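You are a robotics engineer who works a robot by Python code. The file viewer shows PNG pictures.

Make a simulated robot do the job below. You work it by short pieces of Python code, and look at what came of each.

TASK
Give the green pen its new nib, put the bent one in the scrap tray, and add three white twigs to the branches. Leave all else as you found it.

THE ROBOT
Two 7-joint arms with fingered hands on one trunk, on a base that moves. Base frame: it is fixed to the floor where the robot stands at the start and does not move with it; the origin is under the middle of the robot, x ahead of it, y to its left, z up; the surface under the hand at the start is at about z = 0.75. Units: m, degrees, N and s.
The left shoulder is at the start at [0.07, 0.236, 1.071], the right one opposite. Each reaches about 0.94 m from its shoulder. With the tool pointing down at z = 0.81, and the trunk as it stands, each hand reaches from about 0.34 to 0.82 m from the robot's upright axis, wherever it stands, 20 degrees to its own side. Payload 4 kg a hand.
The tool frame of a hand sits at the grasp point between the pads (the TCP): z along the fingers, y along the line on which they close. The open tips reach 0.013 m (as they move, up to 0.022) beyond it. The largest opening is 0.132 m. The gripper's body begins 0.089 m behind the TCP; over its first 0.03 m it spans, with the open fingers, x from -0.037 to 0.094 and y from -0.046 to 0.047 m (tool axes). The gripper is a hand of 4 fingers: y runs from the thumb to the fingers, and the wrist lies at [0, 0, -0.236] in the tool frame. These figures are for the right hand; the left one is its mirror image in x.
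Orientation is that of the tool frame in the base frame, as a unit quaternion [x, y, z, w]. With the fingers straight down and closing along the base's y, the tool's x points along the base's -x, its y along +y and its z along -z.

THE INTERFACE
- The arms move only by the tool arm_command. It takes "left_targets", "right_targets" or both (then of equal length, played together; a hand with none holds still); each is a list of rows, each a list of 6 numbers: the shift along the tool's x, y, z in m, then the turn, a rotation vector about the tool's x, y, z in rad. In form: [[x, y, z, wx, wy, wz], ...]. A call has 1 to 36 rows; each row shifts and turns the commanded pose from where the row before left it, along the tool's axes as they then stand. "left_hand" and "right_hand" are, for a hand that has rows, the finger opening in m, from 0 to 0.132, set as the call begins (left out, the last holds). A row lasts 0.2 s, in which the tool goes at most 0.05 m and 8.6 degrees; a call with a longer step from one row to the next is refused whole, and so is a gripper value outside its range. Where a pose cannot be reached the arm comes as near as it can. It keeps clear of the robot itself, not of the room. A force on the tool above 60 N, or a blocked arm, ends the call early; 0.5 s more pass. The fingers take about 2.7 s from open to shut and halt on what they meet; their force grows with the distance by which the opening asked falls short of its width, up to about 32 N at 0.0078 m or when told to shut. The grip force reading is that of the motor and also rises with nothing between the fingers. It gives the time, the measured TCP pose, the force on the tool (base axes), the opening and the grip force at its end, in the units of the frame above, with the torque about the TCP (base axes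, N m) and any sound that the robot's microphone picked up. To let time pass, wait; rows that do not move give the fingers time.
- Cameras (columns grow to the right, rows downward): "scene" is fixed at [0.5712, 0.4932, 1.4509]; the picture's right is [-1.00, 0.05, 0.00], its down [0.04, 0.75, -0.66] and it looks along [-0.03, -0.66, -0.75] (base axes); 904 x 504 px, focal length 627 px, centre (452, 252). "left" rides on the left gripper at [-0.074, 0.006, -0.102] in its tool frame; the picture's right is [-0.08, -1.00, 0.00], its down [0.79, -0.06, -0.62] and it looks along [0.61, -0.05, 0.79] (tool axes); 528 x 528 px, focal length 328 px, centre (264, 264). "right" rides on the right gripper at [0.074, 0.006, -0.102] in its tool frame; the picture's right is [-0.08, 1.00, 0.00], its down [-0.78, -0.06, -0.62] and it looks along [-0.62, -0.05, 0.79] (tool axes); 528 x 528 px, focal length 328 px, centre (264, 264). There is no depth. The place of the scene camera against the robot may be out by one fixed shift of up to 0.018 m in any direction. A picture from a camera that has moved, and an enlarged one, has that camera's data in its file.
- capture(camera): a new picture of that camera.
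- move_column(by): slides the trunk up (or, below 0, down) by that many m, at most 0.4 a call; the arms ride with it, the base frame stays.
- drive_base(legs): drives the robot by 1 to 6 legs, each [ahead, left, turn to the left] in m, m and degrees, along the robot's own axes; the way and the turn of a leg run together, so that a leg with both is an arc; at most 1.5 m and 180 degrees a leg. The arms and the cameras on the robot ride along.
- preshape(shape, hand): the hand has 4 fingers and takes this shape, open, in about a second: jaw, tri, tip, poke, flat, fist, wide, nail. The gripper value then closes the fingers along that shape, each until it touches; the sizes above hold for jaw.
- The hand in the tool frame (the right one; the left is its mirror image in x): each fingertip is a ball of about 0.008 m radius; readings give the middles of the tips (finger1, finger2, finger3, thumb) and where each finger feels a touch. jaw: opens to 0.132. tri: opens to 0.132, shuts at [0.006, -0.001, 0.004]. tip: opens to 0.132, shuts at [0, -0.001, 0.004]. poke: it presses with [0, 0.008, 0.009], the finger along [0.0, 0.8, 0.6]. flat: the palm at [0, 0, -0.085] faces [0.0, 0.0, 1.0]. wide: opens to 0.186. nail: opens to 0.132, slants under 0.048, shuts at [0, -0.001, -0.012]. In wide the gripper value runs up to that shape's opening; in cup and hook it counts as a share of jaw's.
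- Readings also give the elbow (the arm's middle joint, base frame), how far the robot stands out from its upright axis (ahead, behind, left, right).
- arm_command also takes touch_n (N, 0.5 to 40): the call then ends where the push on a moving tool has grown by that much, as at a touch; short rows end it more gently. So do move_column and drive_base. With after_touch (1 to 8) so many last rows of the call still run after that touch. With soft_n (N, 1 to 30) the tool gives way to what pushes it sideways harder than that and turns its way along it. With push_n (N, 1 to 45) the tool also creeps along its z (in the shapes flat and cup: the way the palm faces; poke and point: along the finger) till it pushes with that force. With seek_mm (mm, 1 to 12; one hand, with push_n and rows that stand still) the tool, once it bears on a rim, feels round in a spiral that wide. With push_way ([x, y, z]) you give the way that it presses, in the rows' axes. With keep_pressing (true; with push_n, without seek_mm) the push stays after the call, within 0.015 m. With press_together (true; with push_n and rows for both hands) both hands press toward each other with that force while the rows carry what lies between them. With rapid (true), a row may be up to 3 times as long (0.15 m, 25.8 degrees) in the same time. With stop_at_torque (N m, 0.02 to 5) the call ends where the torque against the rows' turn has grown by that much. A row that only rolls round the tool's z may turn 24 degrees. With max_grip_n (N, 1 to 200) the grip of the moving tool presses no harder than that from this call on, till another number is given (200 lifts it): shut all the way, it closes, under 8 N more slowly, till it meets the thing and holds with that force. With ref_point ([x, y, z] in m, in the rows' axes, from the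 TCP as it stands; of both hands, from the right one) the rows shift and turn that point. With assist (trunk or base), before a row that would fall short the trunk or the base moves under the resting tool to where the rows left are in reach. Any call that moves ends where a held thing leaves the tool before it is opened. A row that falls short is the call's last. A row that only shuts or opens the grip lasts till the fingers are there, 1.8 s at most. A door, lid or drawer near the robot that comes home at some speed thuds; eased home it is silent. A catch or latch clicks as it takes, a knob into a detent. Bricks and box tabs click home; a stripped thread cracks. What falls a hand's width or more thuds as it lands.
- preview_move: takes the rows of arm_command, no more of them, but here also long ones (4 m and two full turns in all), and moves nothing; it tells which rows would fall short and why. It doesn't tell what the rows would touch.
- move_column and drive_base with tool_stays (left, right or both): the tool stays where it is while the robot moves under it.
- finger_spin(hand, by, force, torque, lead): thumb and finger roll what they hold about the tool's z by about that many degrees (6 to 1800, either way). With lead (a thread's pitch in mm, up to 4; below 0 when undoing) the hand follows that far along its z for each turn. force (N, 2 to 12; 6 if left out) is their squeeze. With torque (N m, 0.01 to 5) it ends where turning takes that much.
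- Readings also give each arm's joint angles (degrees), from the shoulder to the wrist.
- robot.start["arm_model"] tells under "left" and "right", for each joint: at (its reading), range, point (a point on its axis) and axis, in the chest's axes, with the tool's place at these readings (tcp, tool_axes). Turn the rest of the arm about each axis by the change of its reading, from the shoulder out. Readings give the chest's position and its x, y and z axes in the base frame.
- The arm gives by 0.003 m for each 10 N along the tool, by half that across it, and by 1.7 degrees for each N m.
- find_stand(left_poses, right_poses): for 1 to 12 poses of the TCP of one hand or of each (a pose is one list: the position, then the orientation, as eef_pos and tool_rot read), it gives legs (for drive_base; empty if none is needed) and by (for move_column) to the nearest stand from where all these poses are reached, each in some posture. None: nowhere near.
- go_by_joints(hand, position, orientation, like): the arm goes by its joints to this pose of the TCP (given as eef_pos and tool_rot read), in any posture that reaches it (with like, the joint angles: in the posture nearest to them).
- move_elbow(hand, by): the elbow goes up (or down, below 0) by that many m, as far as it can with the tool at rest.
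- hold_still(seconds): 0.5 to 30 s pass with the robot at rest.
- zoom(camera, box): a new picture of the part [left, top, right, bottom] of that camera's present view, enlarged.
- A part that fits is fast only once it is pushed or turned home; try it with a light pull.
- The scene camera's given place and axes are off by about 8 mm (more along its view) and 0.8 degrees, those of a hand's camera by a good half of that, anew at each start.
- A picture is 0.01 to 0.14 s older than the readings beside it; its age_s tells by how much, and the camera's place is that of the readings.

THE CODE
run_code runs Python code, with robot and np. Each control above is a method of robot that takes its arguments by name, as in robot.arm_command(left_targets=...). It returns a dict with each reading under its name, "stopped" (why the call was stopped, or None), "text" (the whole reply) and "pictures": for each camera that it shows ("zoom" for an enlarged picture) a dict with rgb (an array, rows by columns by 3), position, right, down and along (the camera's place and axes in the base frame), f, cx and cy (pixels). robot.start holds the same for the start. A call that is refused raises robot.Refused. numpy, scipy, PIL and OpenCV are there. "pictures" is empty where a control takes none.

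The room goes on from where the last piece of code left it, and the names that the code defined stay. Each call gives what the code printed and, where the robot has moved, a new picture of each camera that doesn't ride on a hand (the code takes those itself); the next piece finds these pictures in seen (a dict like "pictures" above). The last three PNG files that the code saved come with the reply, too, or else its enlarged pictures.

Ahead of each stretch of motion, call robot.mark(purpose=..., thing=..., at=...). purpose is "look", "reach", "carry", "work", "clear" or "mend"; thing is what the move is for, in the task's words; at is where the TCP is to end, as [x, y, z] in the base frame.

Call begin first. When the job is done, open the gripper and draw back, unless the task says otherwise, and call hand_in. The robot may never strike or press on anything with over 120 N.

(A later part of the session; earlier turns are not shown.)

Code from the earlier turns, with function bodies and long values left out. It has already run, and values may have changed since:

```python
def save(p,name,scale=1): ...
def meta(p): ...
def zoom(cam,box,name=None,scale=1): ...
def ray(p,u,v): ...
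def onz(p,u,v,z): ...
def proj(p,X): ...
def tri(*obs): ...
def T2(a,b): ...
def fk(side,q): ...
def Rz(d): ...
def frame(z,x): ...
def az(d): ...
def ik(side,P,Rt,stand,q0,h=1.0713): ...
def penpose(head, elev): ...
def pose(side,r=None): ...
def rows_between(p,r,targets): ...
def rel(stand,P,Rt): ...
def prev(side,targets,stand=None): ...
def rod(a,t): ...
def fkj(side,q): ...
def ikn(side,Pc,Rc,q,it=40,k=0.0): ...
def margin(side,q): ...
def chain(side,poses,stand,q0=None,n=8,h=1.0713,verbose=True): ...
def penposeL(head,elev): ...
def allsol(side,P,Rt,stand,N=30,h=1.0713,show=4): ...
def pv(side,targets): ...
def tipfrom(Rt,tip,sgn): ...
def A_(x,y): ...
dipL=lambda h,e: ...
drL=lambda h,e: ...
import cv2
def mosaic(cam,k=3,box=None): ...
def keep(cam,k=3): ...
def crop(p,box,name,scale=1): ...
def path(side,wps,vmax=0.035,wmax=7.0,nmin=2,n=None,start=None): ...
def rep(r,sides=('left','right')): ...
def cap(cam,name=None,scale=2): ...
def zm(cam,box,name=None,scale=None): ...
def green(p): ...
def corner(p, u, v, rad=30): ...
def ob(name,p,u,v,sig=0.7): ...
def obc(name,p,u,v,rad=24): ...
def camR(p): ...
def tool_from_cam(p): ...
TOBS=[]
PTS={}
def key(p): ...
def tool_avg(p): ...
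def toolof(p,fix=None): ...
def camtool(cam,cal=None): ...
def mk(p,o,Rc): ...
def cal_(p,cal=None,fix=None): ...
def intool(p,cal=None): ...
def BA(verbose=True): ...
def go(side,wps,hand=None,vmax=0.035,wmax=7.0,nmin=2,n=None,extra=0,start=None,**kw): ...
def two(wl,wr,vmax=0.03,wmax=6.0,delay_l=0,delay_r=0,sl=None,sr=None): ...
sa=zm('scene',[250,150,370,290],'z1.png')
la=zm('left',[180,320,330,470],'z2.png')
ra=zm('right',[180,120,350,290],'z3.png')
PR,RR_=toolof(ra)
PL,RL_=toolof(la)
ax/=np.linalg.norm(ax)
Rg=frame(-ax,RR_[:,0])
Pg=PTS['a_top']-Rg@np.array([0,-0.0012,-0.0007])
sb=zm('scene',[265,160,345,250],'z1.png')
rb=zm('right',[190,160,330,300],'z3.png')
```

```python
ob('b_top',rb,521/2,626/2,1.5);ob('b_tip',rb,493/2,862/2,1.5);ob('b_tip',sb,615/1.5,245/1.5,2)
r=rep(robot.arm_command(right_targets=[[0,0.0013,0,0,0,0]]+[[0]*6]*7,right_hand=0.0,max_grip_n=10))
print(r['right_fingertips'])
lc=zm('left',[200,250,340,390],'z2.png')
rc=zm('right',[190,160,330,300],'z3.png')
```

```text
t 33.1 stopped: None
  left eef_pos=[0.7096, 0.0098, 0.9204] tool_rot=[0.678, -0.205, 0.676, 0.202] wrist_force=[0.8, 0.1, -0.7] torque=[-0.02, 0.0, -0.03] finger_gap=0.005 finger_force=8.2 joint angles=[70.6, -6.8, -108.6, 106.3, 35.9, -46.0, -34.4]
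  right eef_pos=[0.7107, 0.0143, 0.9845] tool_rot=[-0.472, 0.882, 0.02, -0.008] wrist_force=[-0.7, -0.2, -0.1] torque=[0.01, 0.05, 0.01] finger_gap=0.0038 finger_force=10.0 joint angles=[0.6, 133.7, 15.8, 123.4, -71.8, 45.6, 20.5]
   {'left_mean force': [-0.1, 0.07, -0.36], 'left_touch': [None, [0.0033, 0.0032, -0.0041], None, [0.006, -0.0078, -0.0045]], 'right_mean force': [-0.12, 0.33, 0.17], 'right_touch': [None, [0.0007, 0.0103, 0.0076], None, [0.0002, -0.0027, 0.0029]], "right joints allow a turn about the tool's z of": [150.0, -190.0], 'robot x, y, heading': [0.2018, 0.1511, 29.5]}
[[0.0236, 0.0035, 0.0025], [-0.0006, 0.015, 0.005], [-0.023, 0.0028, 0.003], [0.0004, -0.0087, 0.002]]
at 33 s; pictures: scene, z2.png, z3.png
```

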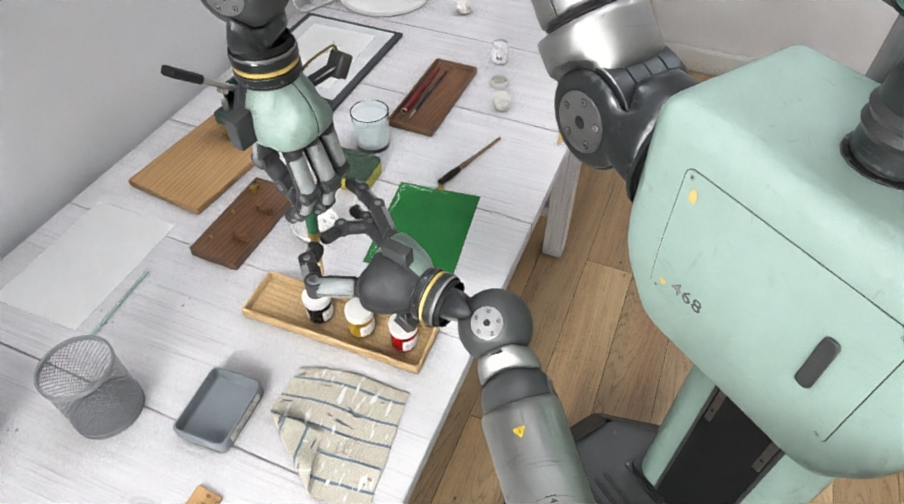

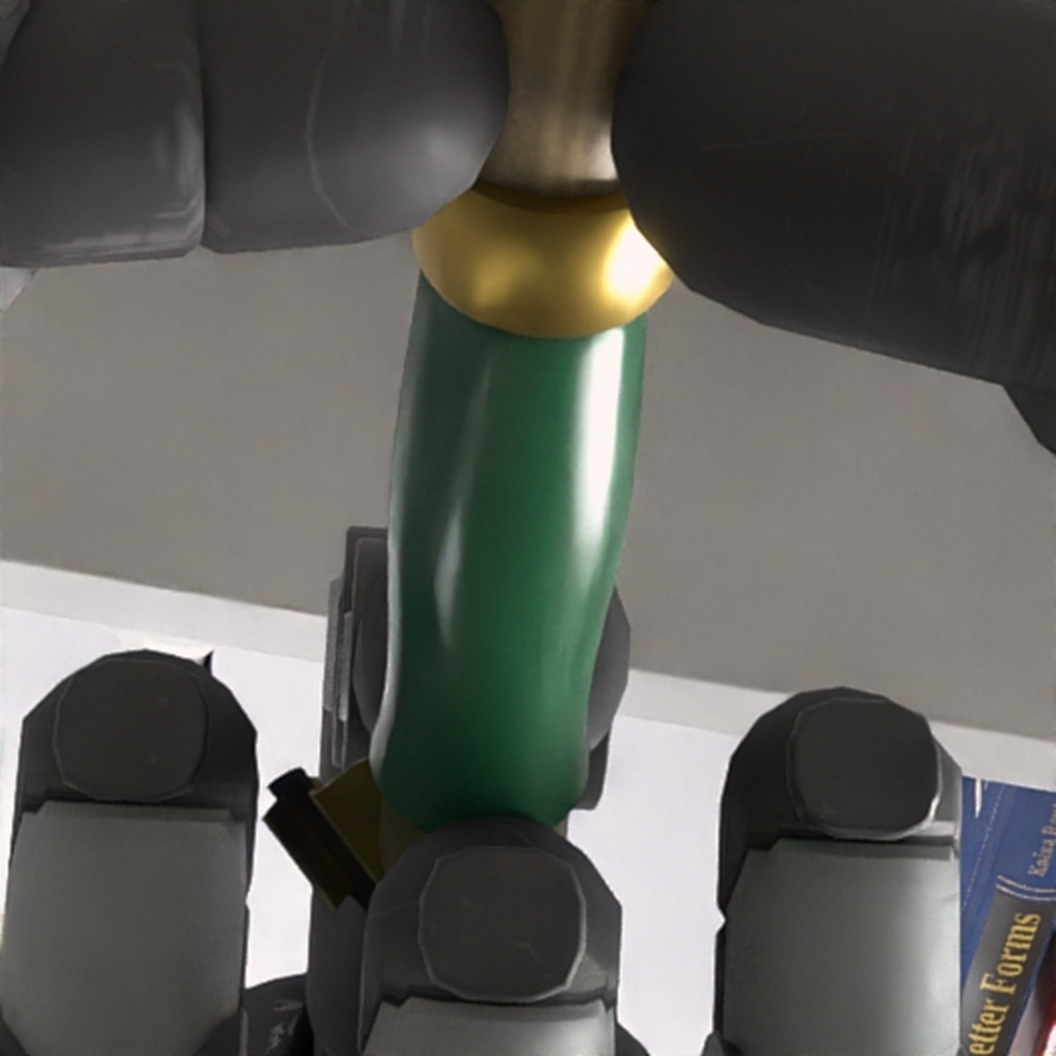

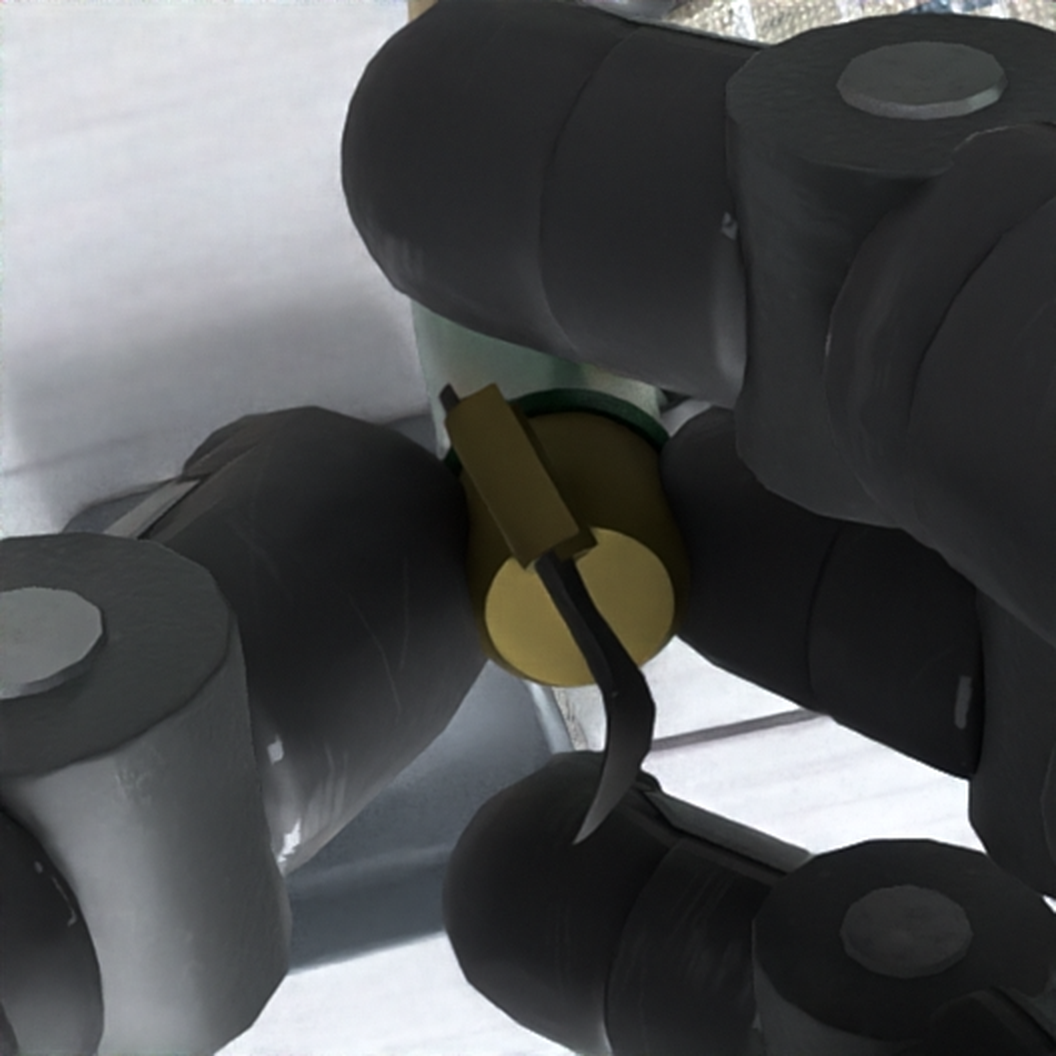

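```python
robot.mark(purpose='work',thing='bent nib',at=[0.711,0.014,0.986])
r=rep(robot.arm_command(right_targets=[[0,0,-0.0007,0,0,0]]*2+[[0]*6]*4))
rd=zm('right',[190,160,330,300],'z3.png')
ld=zm('left',[200,250,340,390],'z2.png')
```

```text
t 34.4 stopped: None
  left eef_pos=[0.7096, 0.0098, 0.9205] tool_rot=[0.679, -0.204, 0.676, 0.201] wrist_force=[0.7, 0.2, 0.8] torque=[-0.04, 0.03, 0.01] finger_gap=0.0049 finger_force=8.1 joint angles=[70.6, -6.8, -108.6, 106.3, 35.9, -46.0, -34.4]
  right eef_pos=[0.711, 0.0141, 0.9861] tool_rot=[-0.472, 0.882, 0.02, -0.008] wrist_force=[0.0, -0.5, 0.0] torque=[0.04, -0.01, 0.0] finger_gap=0.0031 finger_force=9.9 joint angles=[0.6, 133.7, 16.0, 123.5, -71.8, 45.7, 20.7]
   {'left_mean force': [0.28, -0.14, 0.95], 'left_touch': [None, [0.0029, 0.0027, -0.004], None, [0.0065, -0.0081, -0.0036]], 'right_mean force': [-0.56, -0.11, -0.12], 'right_touch': [None, [0.0001, 0.01, 0.007], None, [0.0003, -0.0018, 0.0033]], "right joints allow a turn about the tool's z of": [150.0, -190.0], 'robot x, y, heading': [0.2018, 0.1511, 29.5]}
at 34 s; pictures: scene, z3.png, z2.png
```

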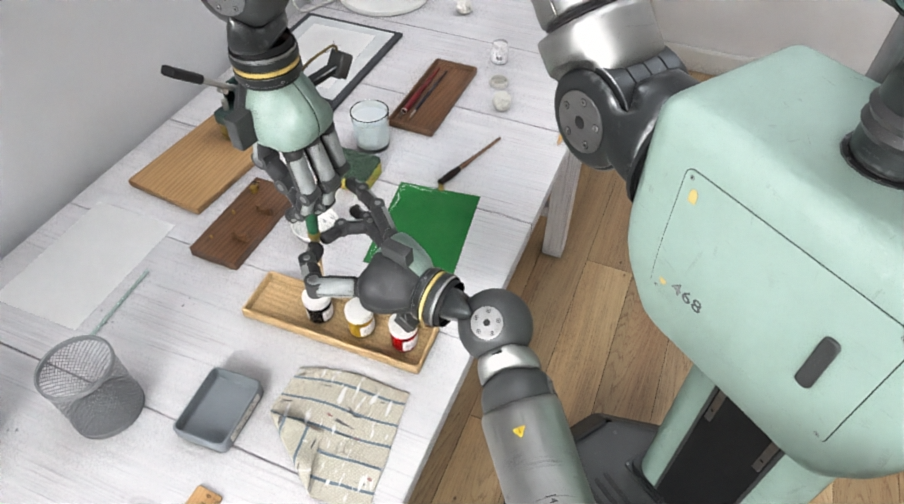

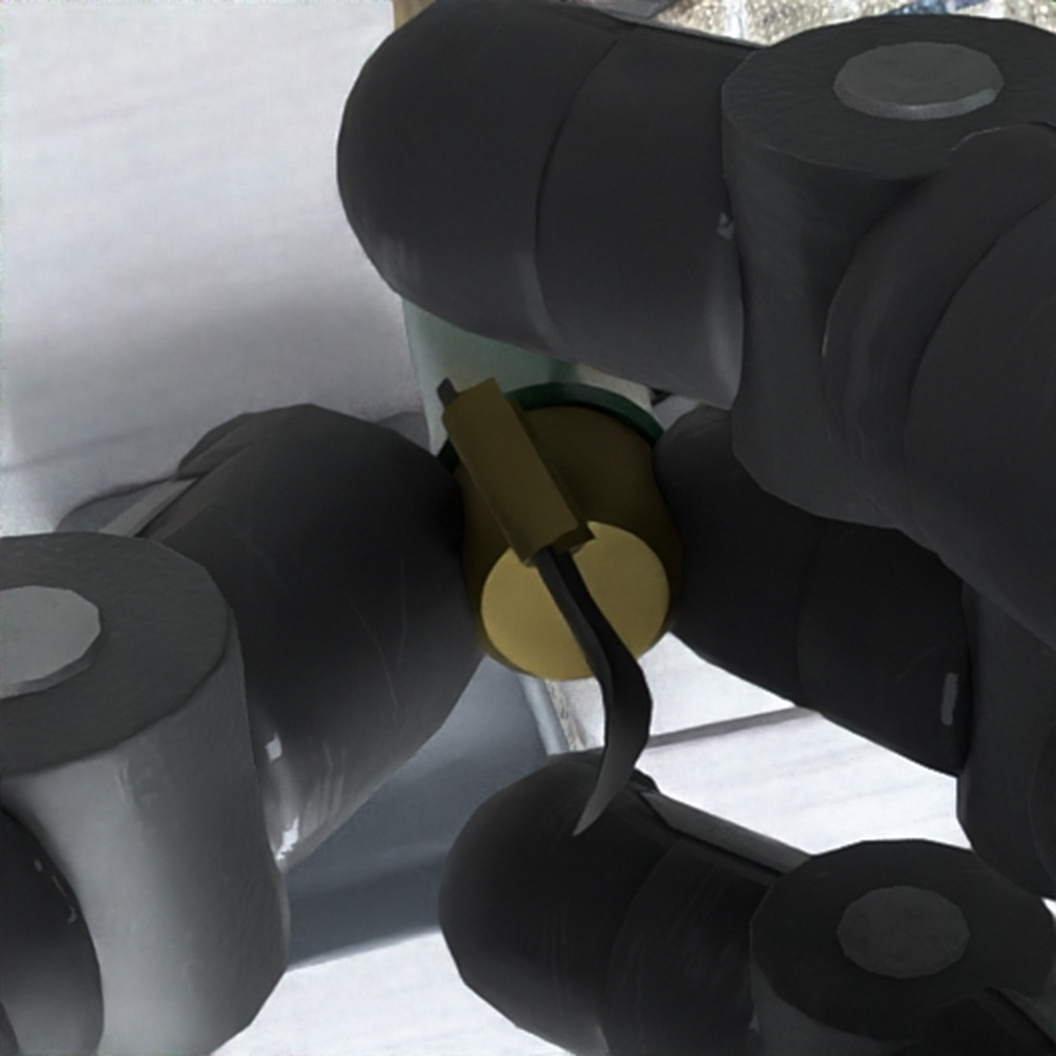

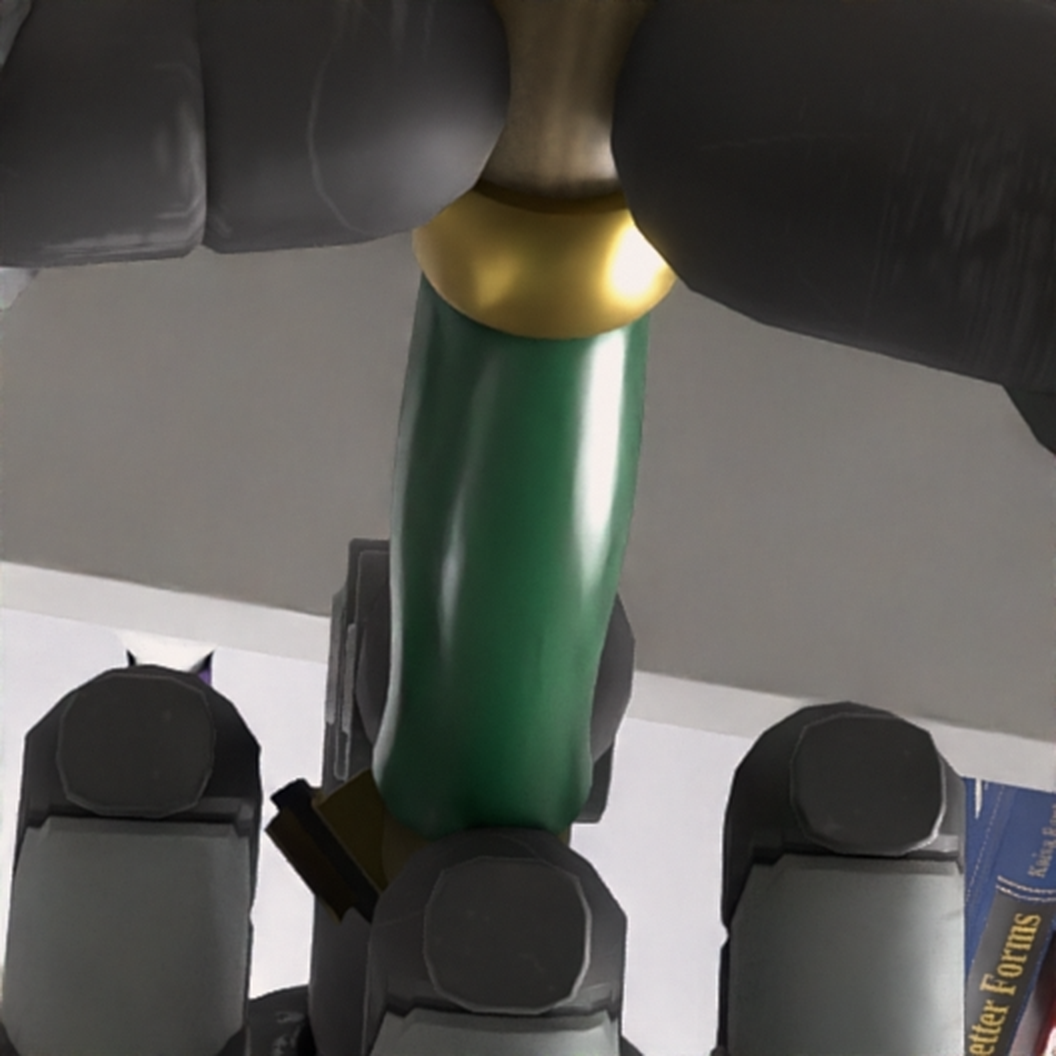

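```python
r=rep(robot.hold_still(seconds=3))
print(r['right_fingertips'])
re_=zm('right',[190,160,330,300],'z3.png')
le=zm('left',[200,250,340,390],'z2.png')
def shift(a,b,box):
    x0,y0,x1,y1=box;A=cv2.cvtColor(a['rgb'],cv2.COLOR_RGB2GRAY).astype(np.float32);B=cv2.cvtColor(b['rgb'],cv2.COLOR_RGB2GRAY).astype(np.float32)
    m=30;X0,Y0=max(0,x0-m),max(0,y0-m);res=cv2.matchTemplate(B[Y0:y1+m,X0:x1+m],A[y0:y1,x0:x1],cv2.TM_CCOEFF_NORMED)
    _,mx,_,(i,j)=cv2.minMaxLoc(res)
    def sp(l,c,r_):return 0.5*(l-r_)/(l-2*c+r_)
    try: di=sp(*res[j,i-1:i+2]);dj=sp(*res[j-1:j+2,i])
    except Exception: di=dj=0
    return round(X0+i+di-x0,2),round(Y0+j+dj-y0,2),round(mx,3)
for A,B in((rc,rd),(rd,re_)):print('cap',shift(A,B,(235,260,345,345)),'thumb pin',shift(A,B,(5,285,70,355)),'finger1',shift(A,B,(160,20,260,160)))
```

```text
t 37.4 stopped: None
  left eef_pos=[0.7095, 0.0098, 0.9203] tool_rot=[0.679, -0.204, 0.676, 0.2] wrist_force=[0.2, 0.1, -0.8] torque=[-0.04, 0.02, -0.03] finger_gap=0.0049 finger_force=8.0 joint angles=[70.6, -6.8, -108.6, 106.3, 35.9, -46.0, -34.4]
  right eef_pos=[0.7111, 0.014, 0.9864] tool_rot=[-0.472, 0.882, 0.02, -0.008] wrist_force=[0.1, 0.1, 0.0] torque=[0.0, -0.01, 0.02] finger_gap=0.0 finger_force=9.9 joint angles=[0.6, 133.8, 16.0, 123.5, -71.8, 45.7, 20.7]
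   {'left_mean force': [0.34, 0.12, 0.32], 'left_touch': [None, [0.0027, 0.0035, -0.0043], None, [0.0051, -0.0085, -0.0038]], 'right_mean force': [-0.24, 0.05, -0.15], 'right_touch': [None, [0.0004, 0.0103, 0.0052], None, [-0.0002, -0.0022, 0.004]], 'robot x, y, heading': [0.2018, 0.1511, 29.5]}
[[0.0232, 0.0003, 0.0023], [-0.0006, 0.015, 0.005], [-0.0227, 0.0004, 0.0035], [-0.0009, -0.0088, 0.0037]]
cap (np.float32(-1.7), np.float32(-3.38), 0.971) thumb pin (np.float32(-0.74), np.float32(-0.7), 0.989) finger1 (np.float32(-2.04), np.float32(0.38), 0.998)
cap (np.float32(-1.42), np.float32(-1.62), 0.956) thumb pin (np.float32(7.08), np.float32(-4.15), 0.98) finger1 (np.float32(-26.37), np.float32(1.51), 0.993)
at 37 s; pictures: scene, z3.png, z2.png
```

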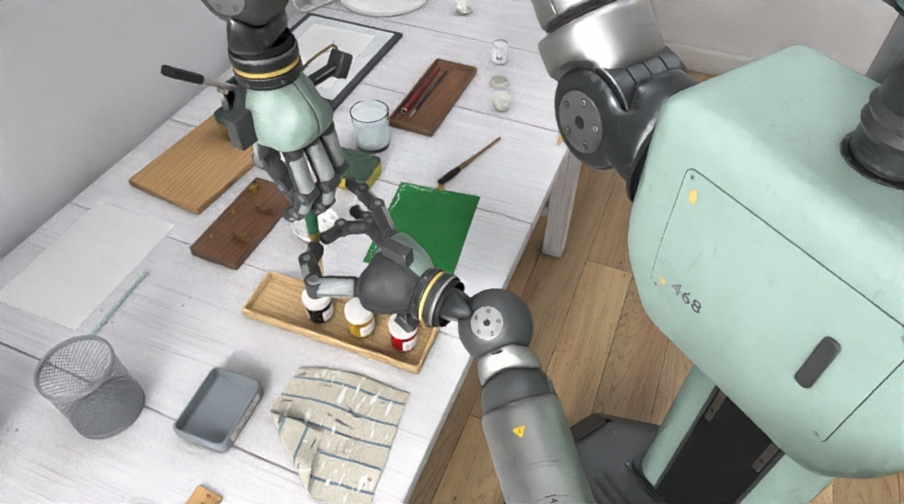

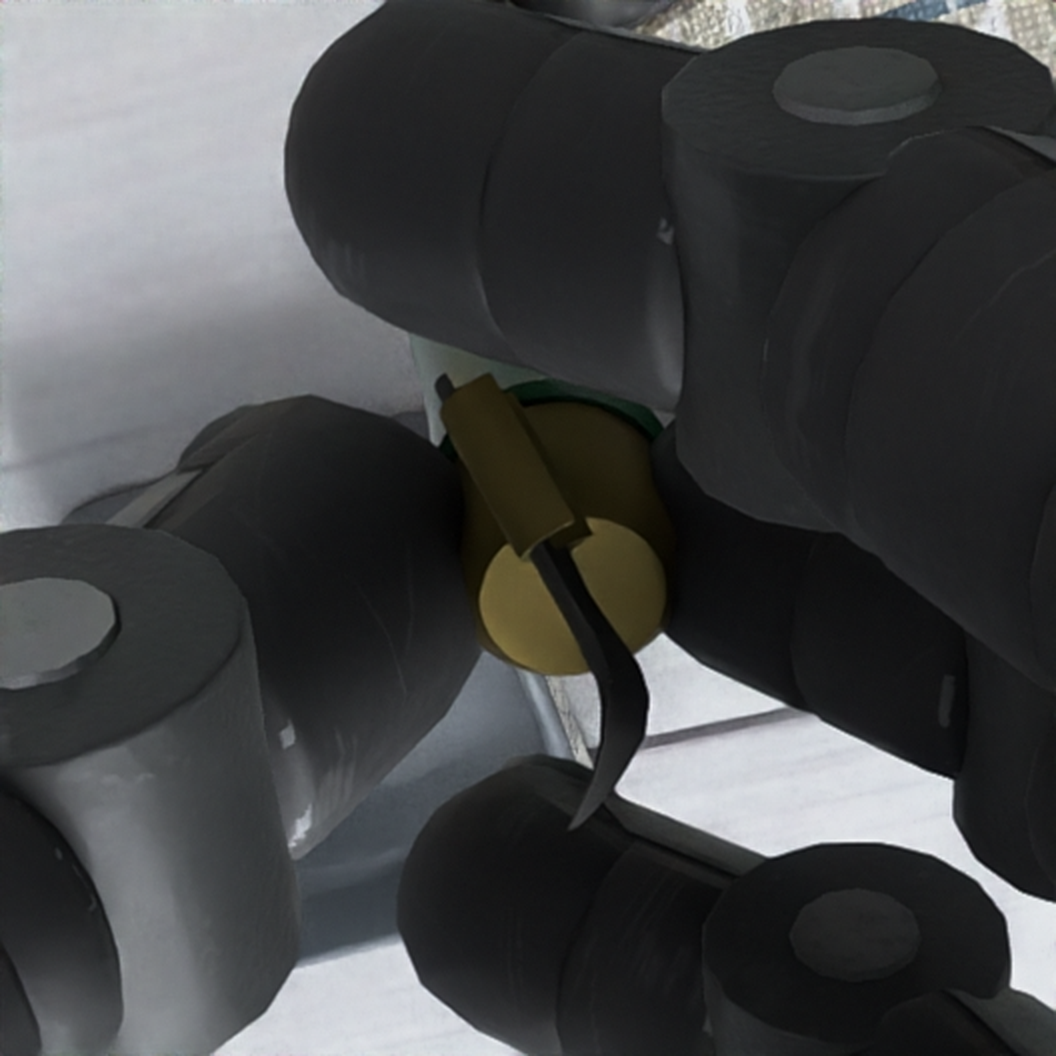

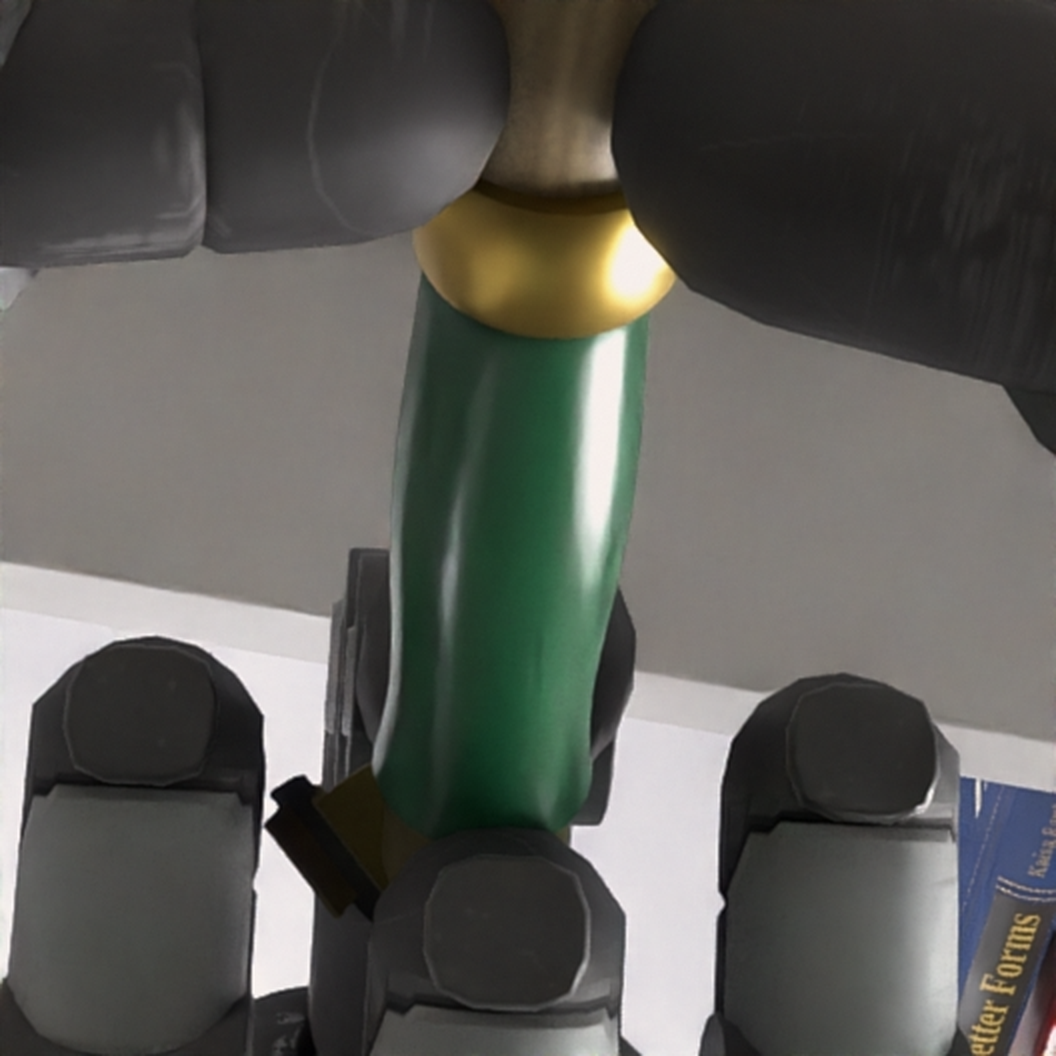

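```python
robot.mark(purpose='reach',thing='green pen',at=[0.704,0.014,0.92])
r=rep(robot.arm_command(left_targets=[[0]*6],left_hand=0.03),('left',))
r=rep(robot.preshape(shape='jaw',hand='left'))
sf=zm('scene',[260,170,380,310],'z1.png')
lf=cap('left','z2.png')
rf=zm('right',[170,60,370,300],'z3.png')
```

```text
t 39.0 stopped: None
  left eef_pos=[0.7094, 0.0098, 0.9203] tool_rot=[0.679, -0.205, 0.676, 0.201] wrist_force=[-0.7, 0.7, -0.7] torque=[0.03, -0.01, 0.02] finger_gap=0.0296 finger_force=0.1 joint angles=[70.6, -6.8, -108.6, 106.3, 35.9, -46.0, -34.4]
   {'left_mean force': [0.17, 0.04, 0.01], 'right_mean force': [-0.1, -0.21, -0.01], 'right_touch': [None, [0.0003, 0.0094, 0.0065], None, [0.0002, -0.0024, 0.0035]], "left joints allow a turn about the tool's z of": [100.0, -130.0], 'robot x, y, heading': [0.2018, 0.1511, 29.5]}
t 39.9 stopped: None
  left eef_pos=[0.7094, 0.0098, 0.9203] tool_rot=[0.679, -0.205, 0.676, 0.2] wrist_force=[0.2, 0.6, 0.1] torque=[0.02, -0.01, 0.02] finger_gap=0.1298 finger_force=0.1 joint angles=[70.6, -6.8, -108.6, 106.3, 35.9, -46.0, -34.4]
  right eef_pos=[0.7111, 0.014, 0.9864] tool_rot=[-0.473, 0.881, 0.019, -0.007] wrist_force=[0.4, 0.3, -0.1] torque=[0.0, -0.01, -0.01] finger_gap=0.0 finger_force=9.9 joint angles=[0.6, 133.8, 16.0, 123.5, -71.8, 45.7, 20.7]
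   {'right_touch': [None, [0.0008, 0.0086, 0.0061], None, [-0.0008, -0.0023, 0.0042]], 'robot x, y, heading': [0.2018, 0.1511, 29.5]}
at 40 s; pictures: scene, z1.png, z2.png, z3.png
```

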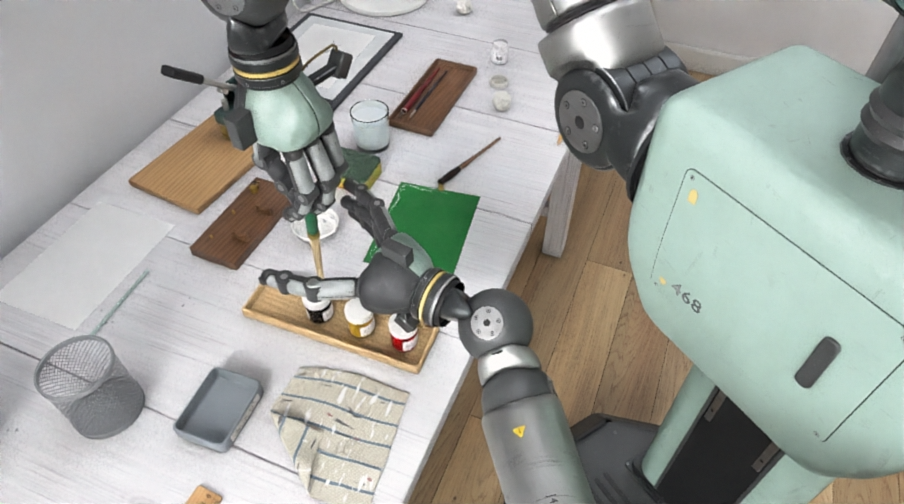

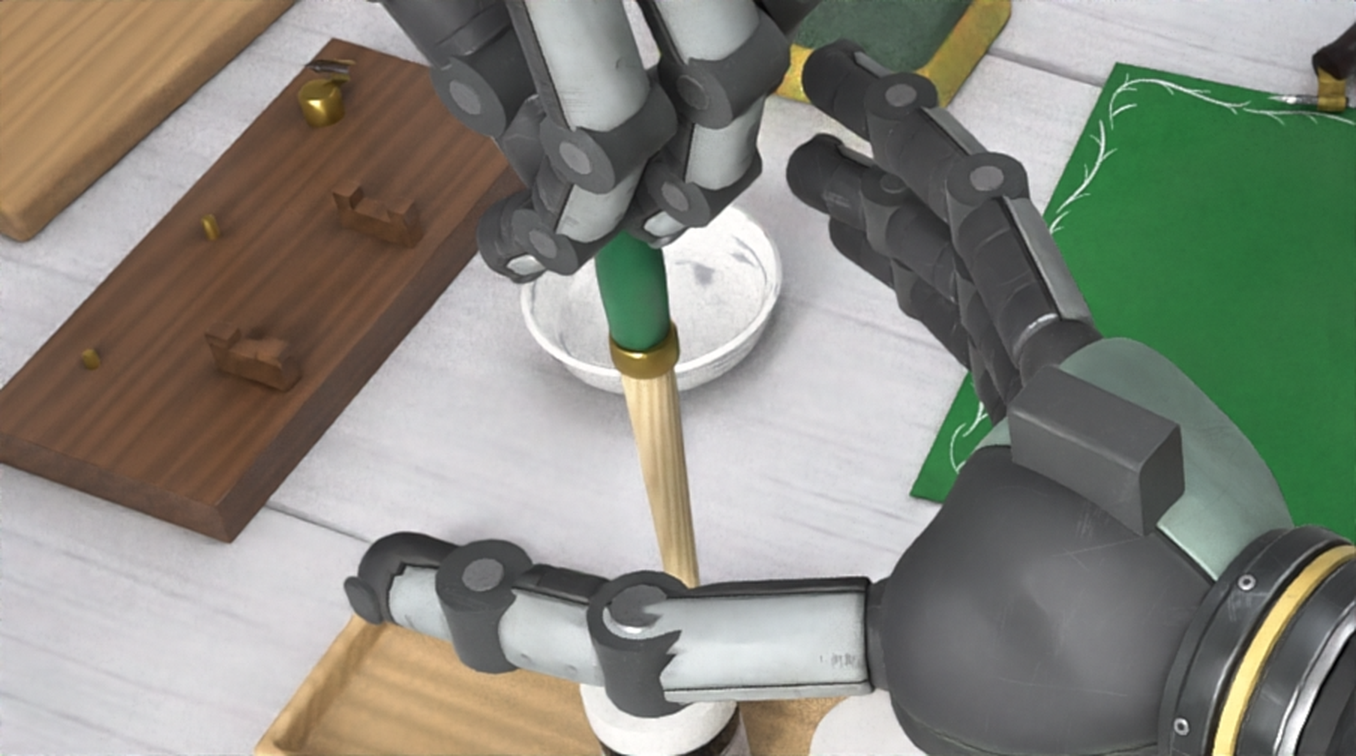

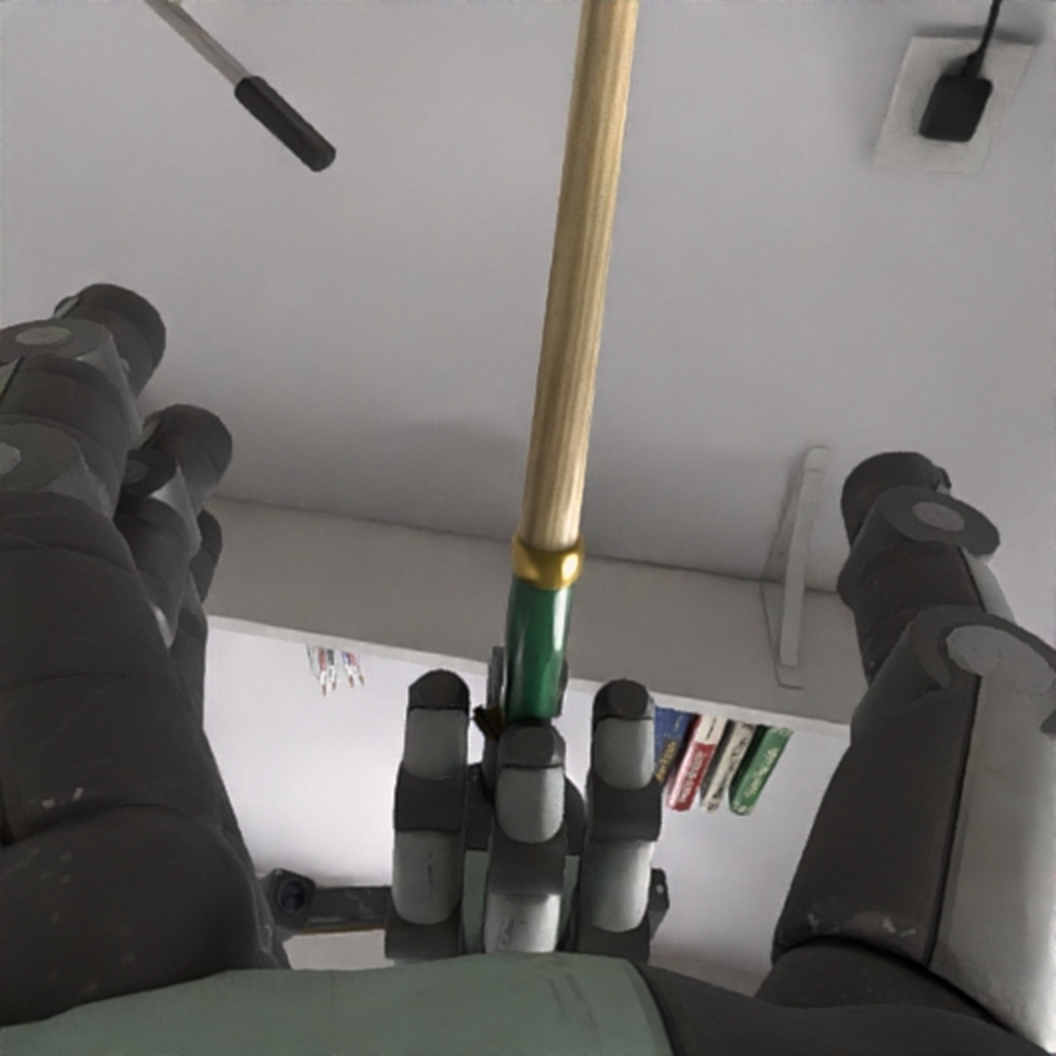

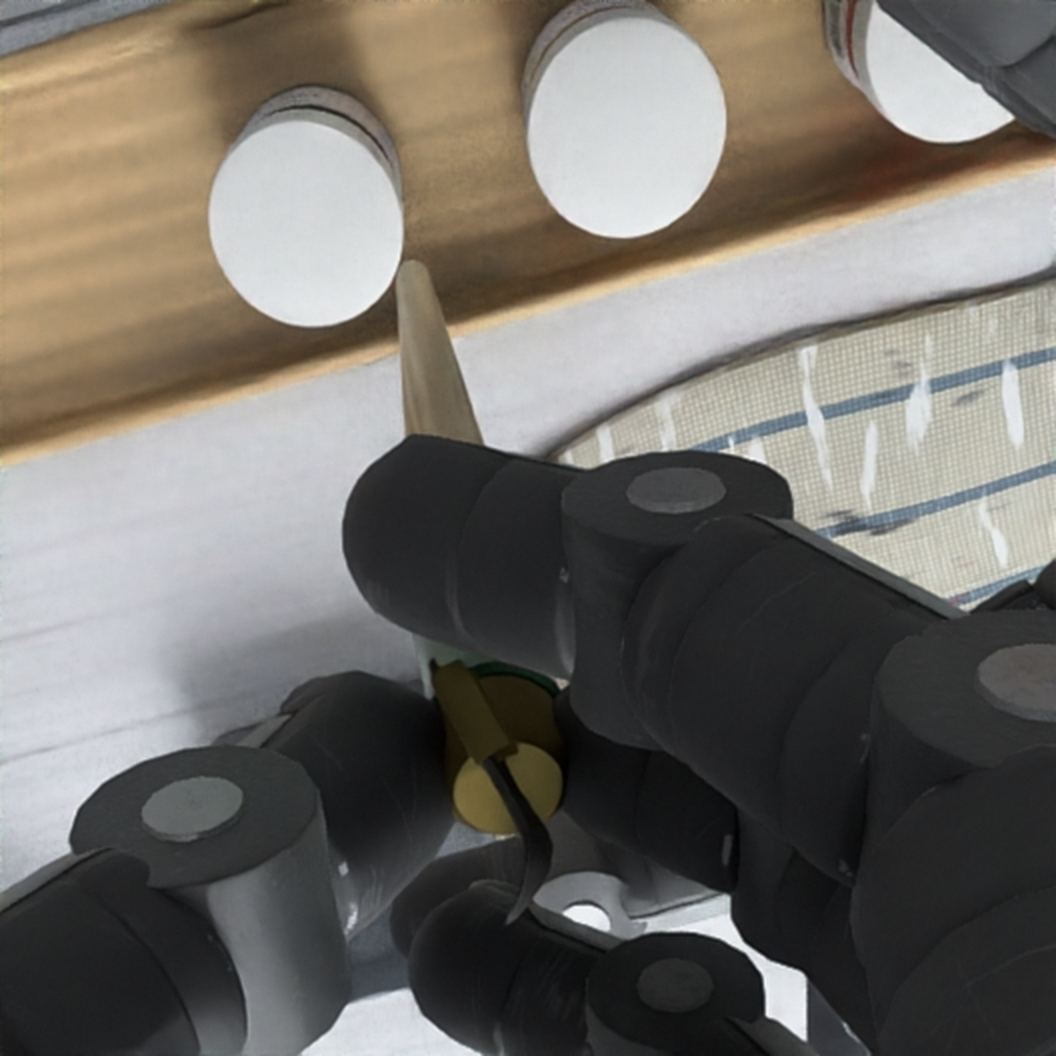

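```python
PL,RL_=toolof(lf);PR,RR_=toolof(rf)
ring,e=tri((cal_(sf),644/1.5,348/1.5),(cal_(lf),548/2,561/2));print(e)
print('ring L',RL_.T@(ring-PL)*1000)
# axis as the cut of two planes (left and scene views)
def plane(p,a,b):
    o,d1=ray(p,*a);_,d2=ray(p,*b);n=np.cross(d1,d2);n/=np.linalg.norm(n);return n,n@o
n1,c1=plane(cal_(lf),(610/2,2/2),(533/2,700/2));n2,c2=plane(cal_(sf),(680/1.5,572/1.5),(632/1.5,265/1.5));n3,c3=plane(cal_(rf),(412/2,272/2),(507/2,788/2))
for nm,n,c in(('scene',n2,c2),('right',n3,c3)):
    d=np.cross(n1,n);d/=np.linalg.norm(d);d*=np.sign(d[2]);X=np.linalg.solve(np.array([n1,n,RL_[:,0]]),[c1,c,RL_[:,0]@PL]);print(nm,'dir L',RL_.T@d,'pt L',RL_.T@(X-PL)*1000)
print(PL,pose('left')[0],PR)
```

```text
[0.0013, 0.0013]
ring L [13.7403 -4.1174 -4.5832]
scene dir L [ 0.997  -0.002  -0.0771] pt L [-0.     -3.2524 -1.5195]
right dir L [ 0.9978 -0.0031 -0.0656] pt L [-0.     -3.2873 -1.134 ]
[0.7107 0.0103 0.9192] [0.7094 0.0098 0.9203] [0.71   0.0129 0.9864]
at 40 s; pictures: none, as the robot has not moved
```

```python
rows=[[0,-0.0021/6,-0.0056/6,0,np.radians(4.0)/6,0]]*6+[[0]*6]*5
r=rep(robot.arm_command(left_targets=rows,left_hand=0.022,max_grip_n=14),('left',))
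print(r['left_fingertips'])
sg=zm('scene',[270,190,370,300],'z1.png')
lg=zm('left',[170,130,380,340],'z2.png')
rg=zm('right',[170,60,370,260],'z3.png')
```

```text
t 42.6 stopped: None
  left eef_pos=[0.7066, 0.0134, 0.9198] tool_rot=[0.654, -0.198, 0.7, 0.208] wrist_force=[0.6, -0.5, 0.3] torque=[-0.02, -0.01, 0.02] finger_gap=0.0235 finger_force=0.0 joint angles=[69.3, -7.0, -112.0, 105.3, 44.6, -42.0, -39.4]
   {'left_mean force': [-0.28, 0.02, 0.03], 'right_mean force': [0.33, 0.14, 0.05], 'right_touch': [None, [-0.0001, 0.009, 0.0058], None, [0.0002, -0.0016, 0.0047]], "left joints allow a turn about the tool's z of": [160.0, -160.0], 'robot x, y, heading': [0.2018, 0.1511, 29.5]}
[[-0.0233, 0.0163, 0.0052], [-0.0005, 0.0165, 0.0049], [0.0232, 0.0168, 0.0054], [-0.0002, -0.0205, 0.0033]]
at 43 s; pictures: scene, z1.png, z2.png, z3.png
```

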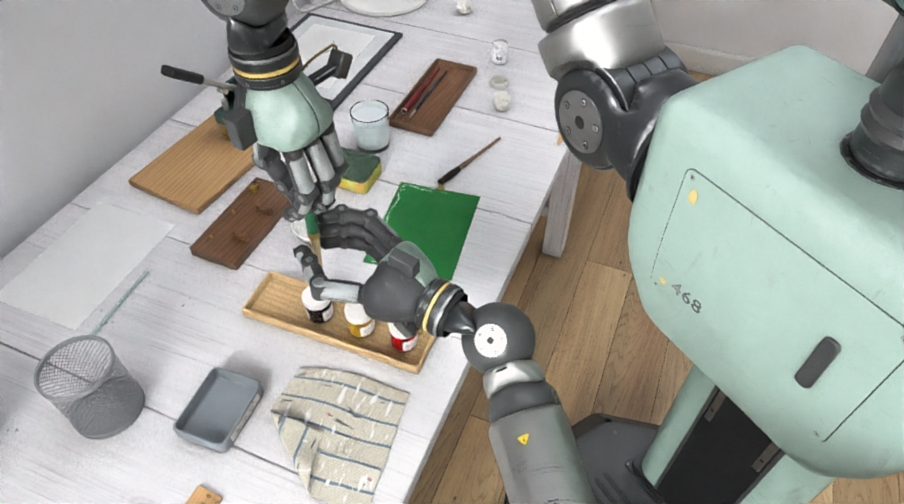

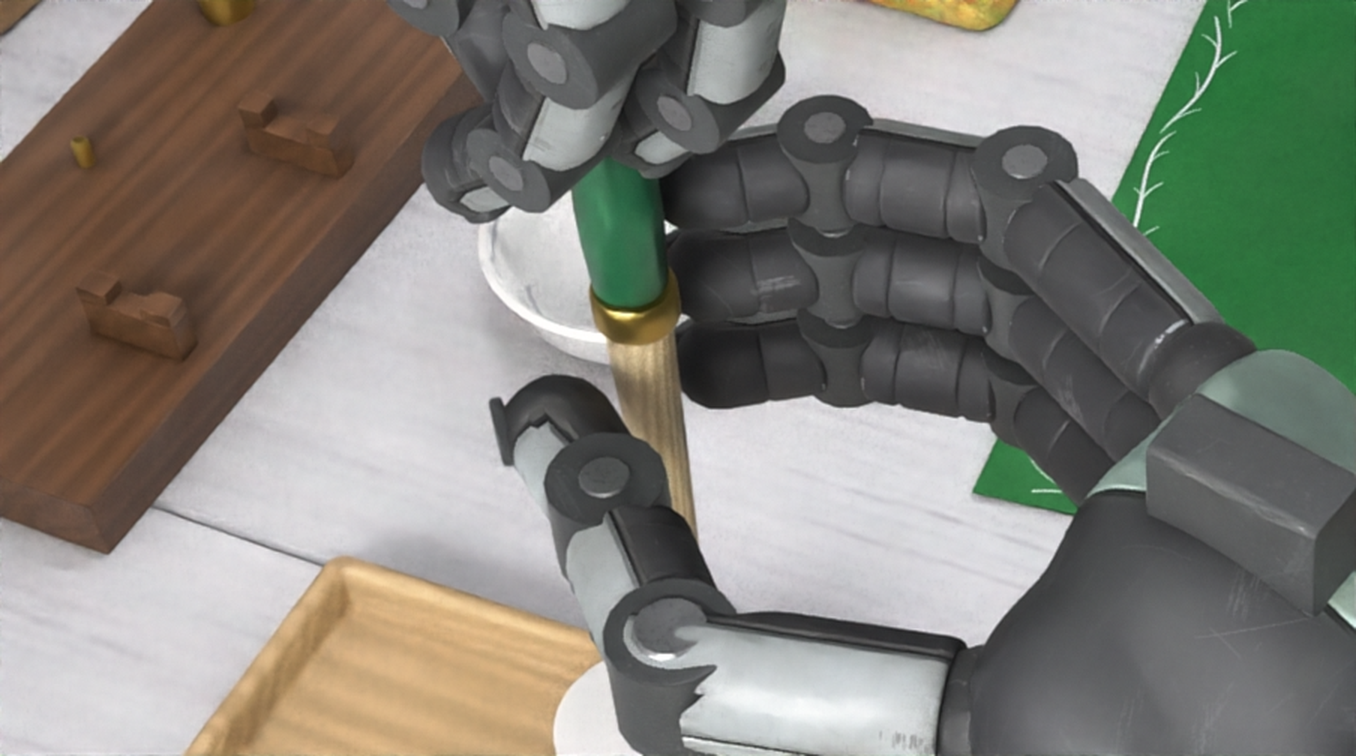

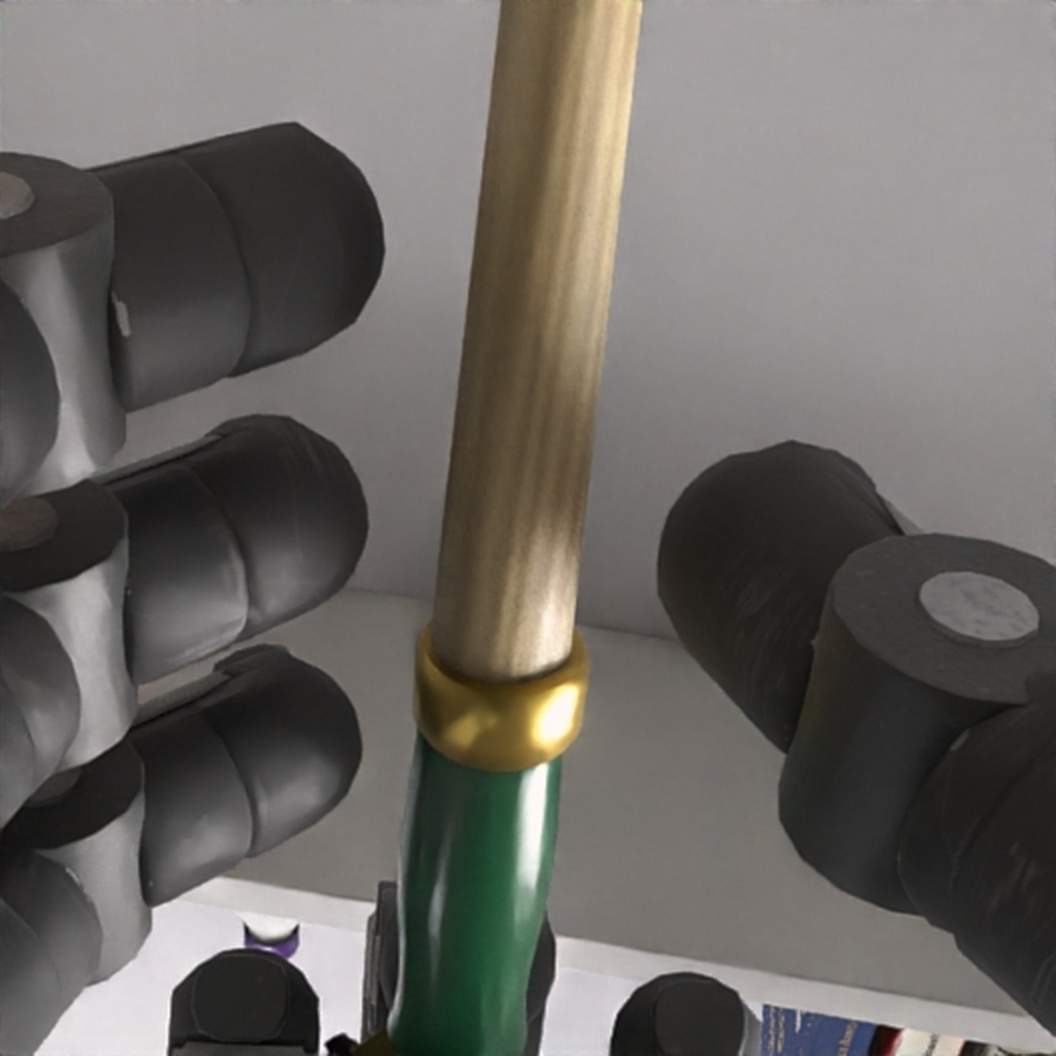

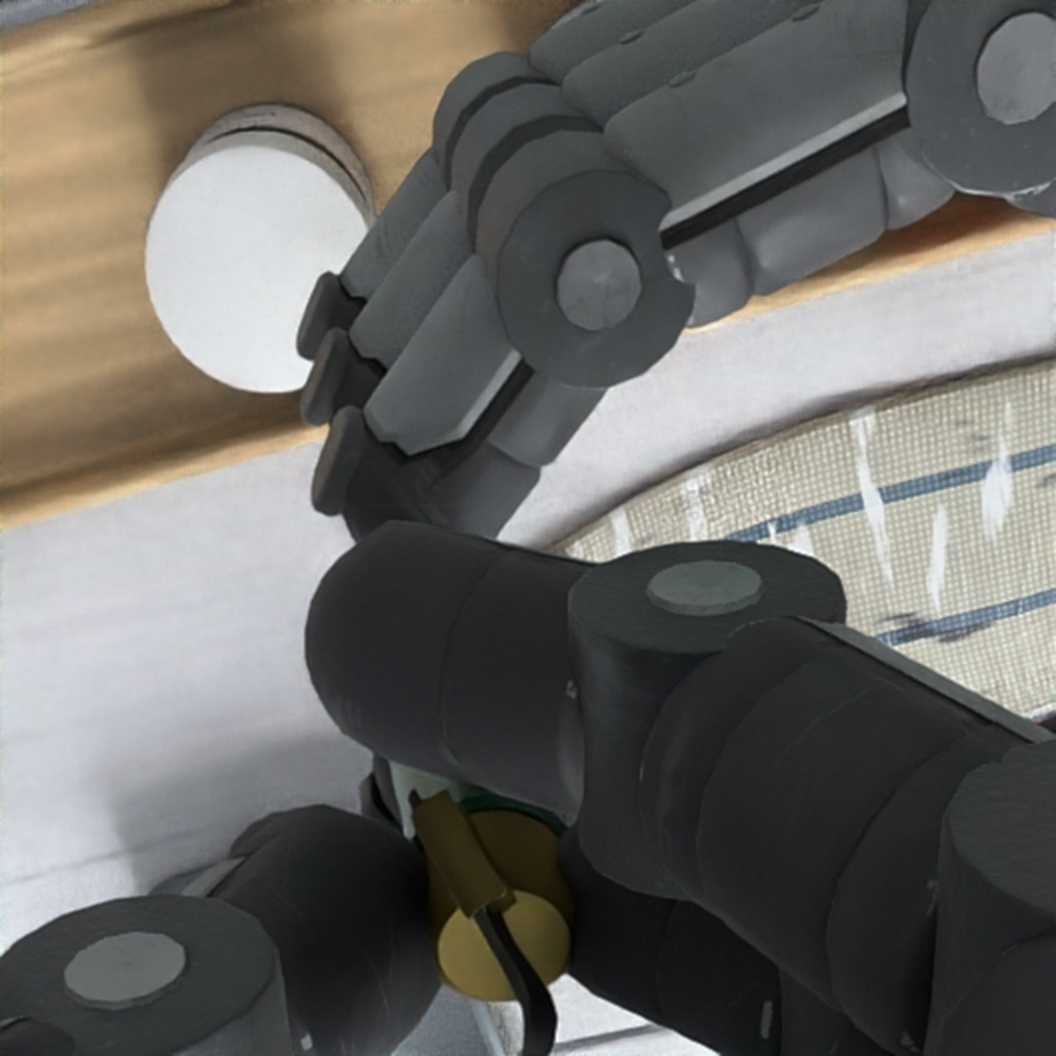

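```python
q=intool(lg);o,d=ray(q,503/2,686/2);dist=0.01445*q['f']/(175/2);X=o+d*dist/(d@q['along']);print('ring by size',X*1000)
c=cal_(sg);PL,RL_=toolof(lg)
for t in r['left_fingertips']:print(proj(c,PL+RL_@np.array(t))*1.5)
X,e=tri((c,635/1.5,311/1.5),(cal_(lg),503/2,686/2));print(RL_.T@(X-PL)*1000,e)
for t in r['left_fingertips']:print(proj(q,np.array(t))*2)
```

```text
ring by size [13.0684 -1.3875  2.5253]
[718.7153 364.8596]
[708.7141 276.9247]
[694.2602 178.5618]
[572.5608 418.1024]
[11.8999 -2.5811  2.1   ] [0.0014, 0.0014]
[294.531  240.5208]
[289.5544 517.9003]
[285.2238 743.6426]
[759.9762 562.8987]
at 43 s; pictures: none, as the robot has not moved
```

```python
r=rep(robot.arm_command(left_targets=[[0]*6]*9,left_hand=0.0,max_grip_n=14))
print(r['left_fingertips'],r['right_fingertips'])
sh=zm('scene',[270,190,370,300],'z1.png')
lh=zm('left',[170,170,380,380],'z2.png')
rh=zm('right',[190,160,330,300],'z3.png')
```

```text
t 45.2 stopped: None
  left eef_pos=[0.7066, 0.0134, 0.9197] tool_rot=[0.653, -0.197, 0.701, 0.208] wrist_force=[0.3, -0.8, -0.1] torque=[-0.02, -0.01, 0.02] finger_gap=0.0067 finger_force=14.4 joint angles=[69.3, -7.0, -112.0, 105.3, 44.6, -42.0, -39.4]
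  right eef_pos=[0.7111, 0.0141, 0.9865] tool_rot=[-0.473, 0.881, 0.019, -0.007] wrist_force=[0.2, -0.3, 0.1] torque=[-0.03, 0.03, 0.0] finger_gap=0.0 finger_force=10.0 joint angles=[0.6, 133.8, 16.0, 123.5, -71.8, 45.7, 20.7]
   {'left_mean force': [0.13, -0.13, -0.03], 'left_touch': [[-0.0222, 0.0029, 0.0038], [-0.0002, 0.0034, 0.0031], [0.0229, 0.0035, 0.0049], [-0.0001, -0.0063, 0.0028]], 'right_mean force': [0.11, 0.11, -0.12], 'right_touch': [None, [-0.0001, 0.0091, 0.0055], None, [0.0001, -0.002, 0.0043]], "left joints allow a turn about the tool's z of": [160.0, -160.0], 'robot x, y, heading': [0.2018, 0.1511, 29.5]}
[[-0.0228, 0.0094, 0.005], [0.0008, 0.0104, 0.0051], [0.0229, 0.0095, 0.0056], [0.0007, -0.0137, 0.0033]] [[0.0232, 0.0003, 0.0023], [-0.0006, 0.015, 0.005], [-0.0227, 0.0004, 0.0035], [-0.0009, -0.0088, 0.0037]]
at 45 s; pictures: scene, z1.png, z2.png, z3.png
```

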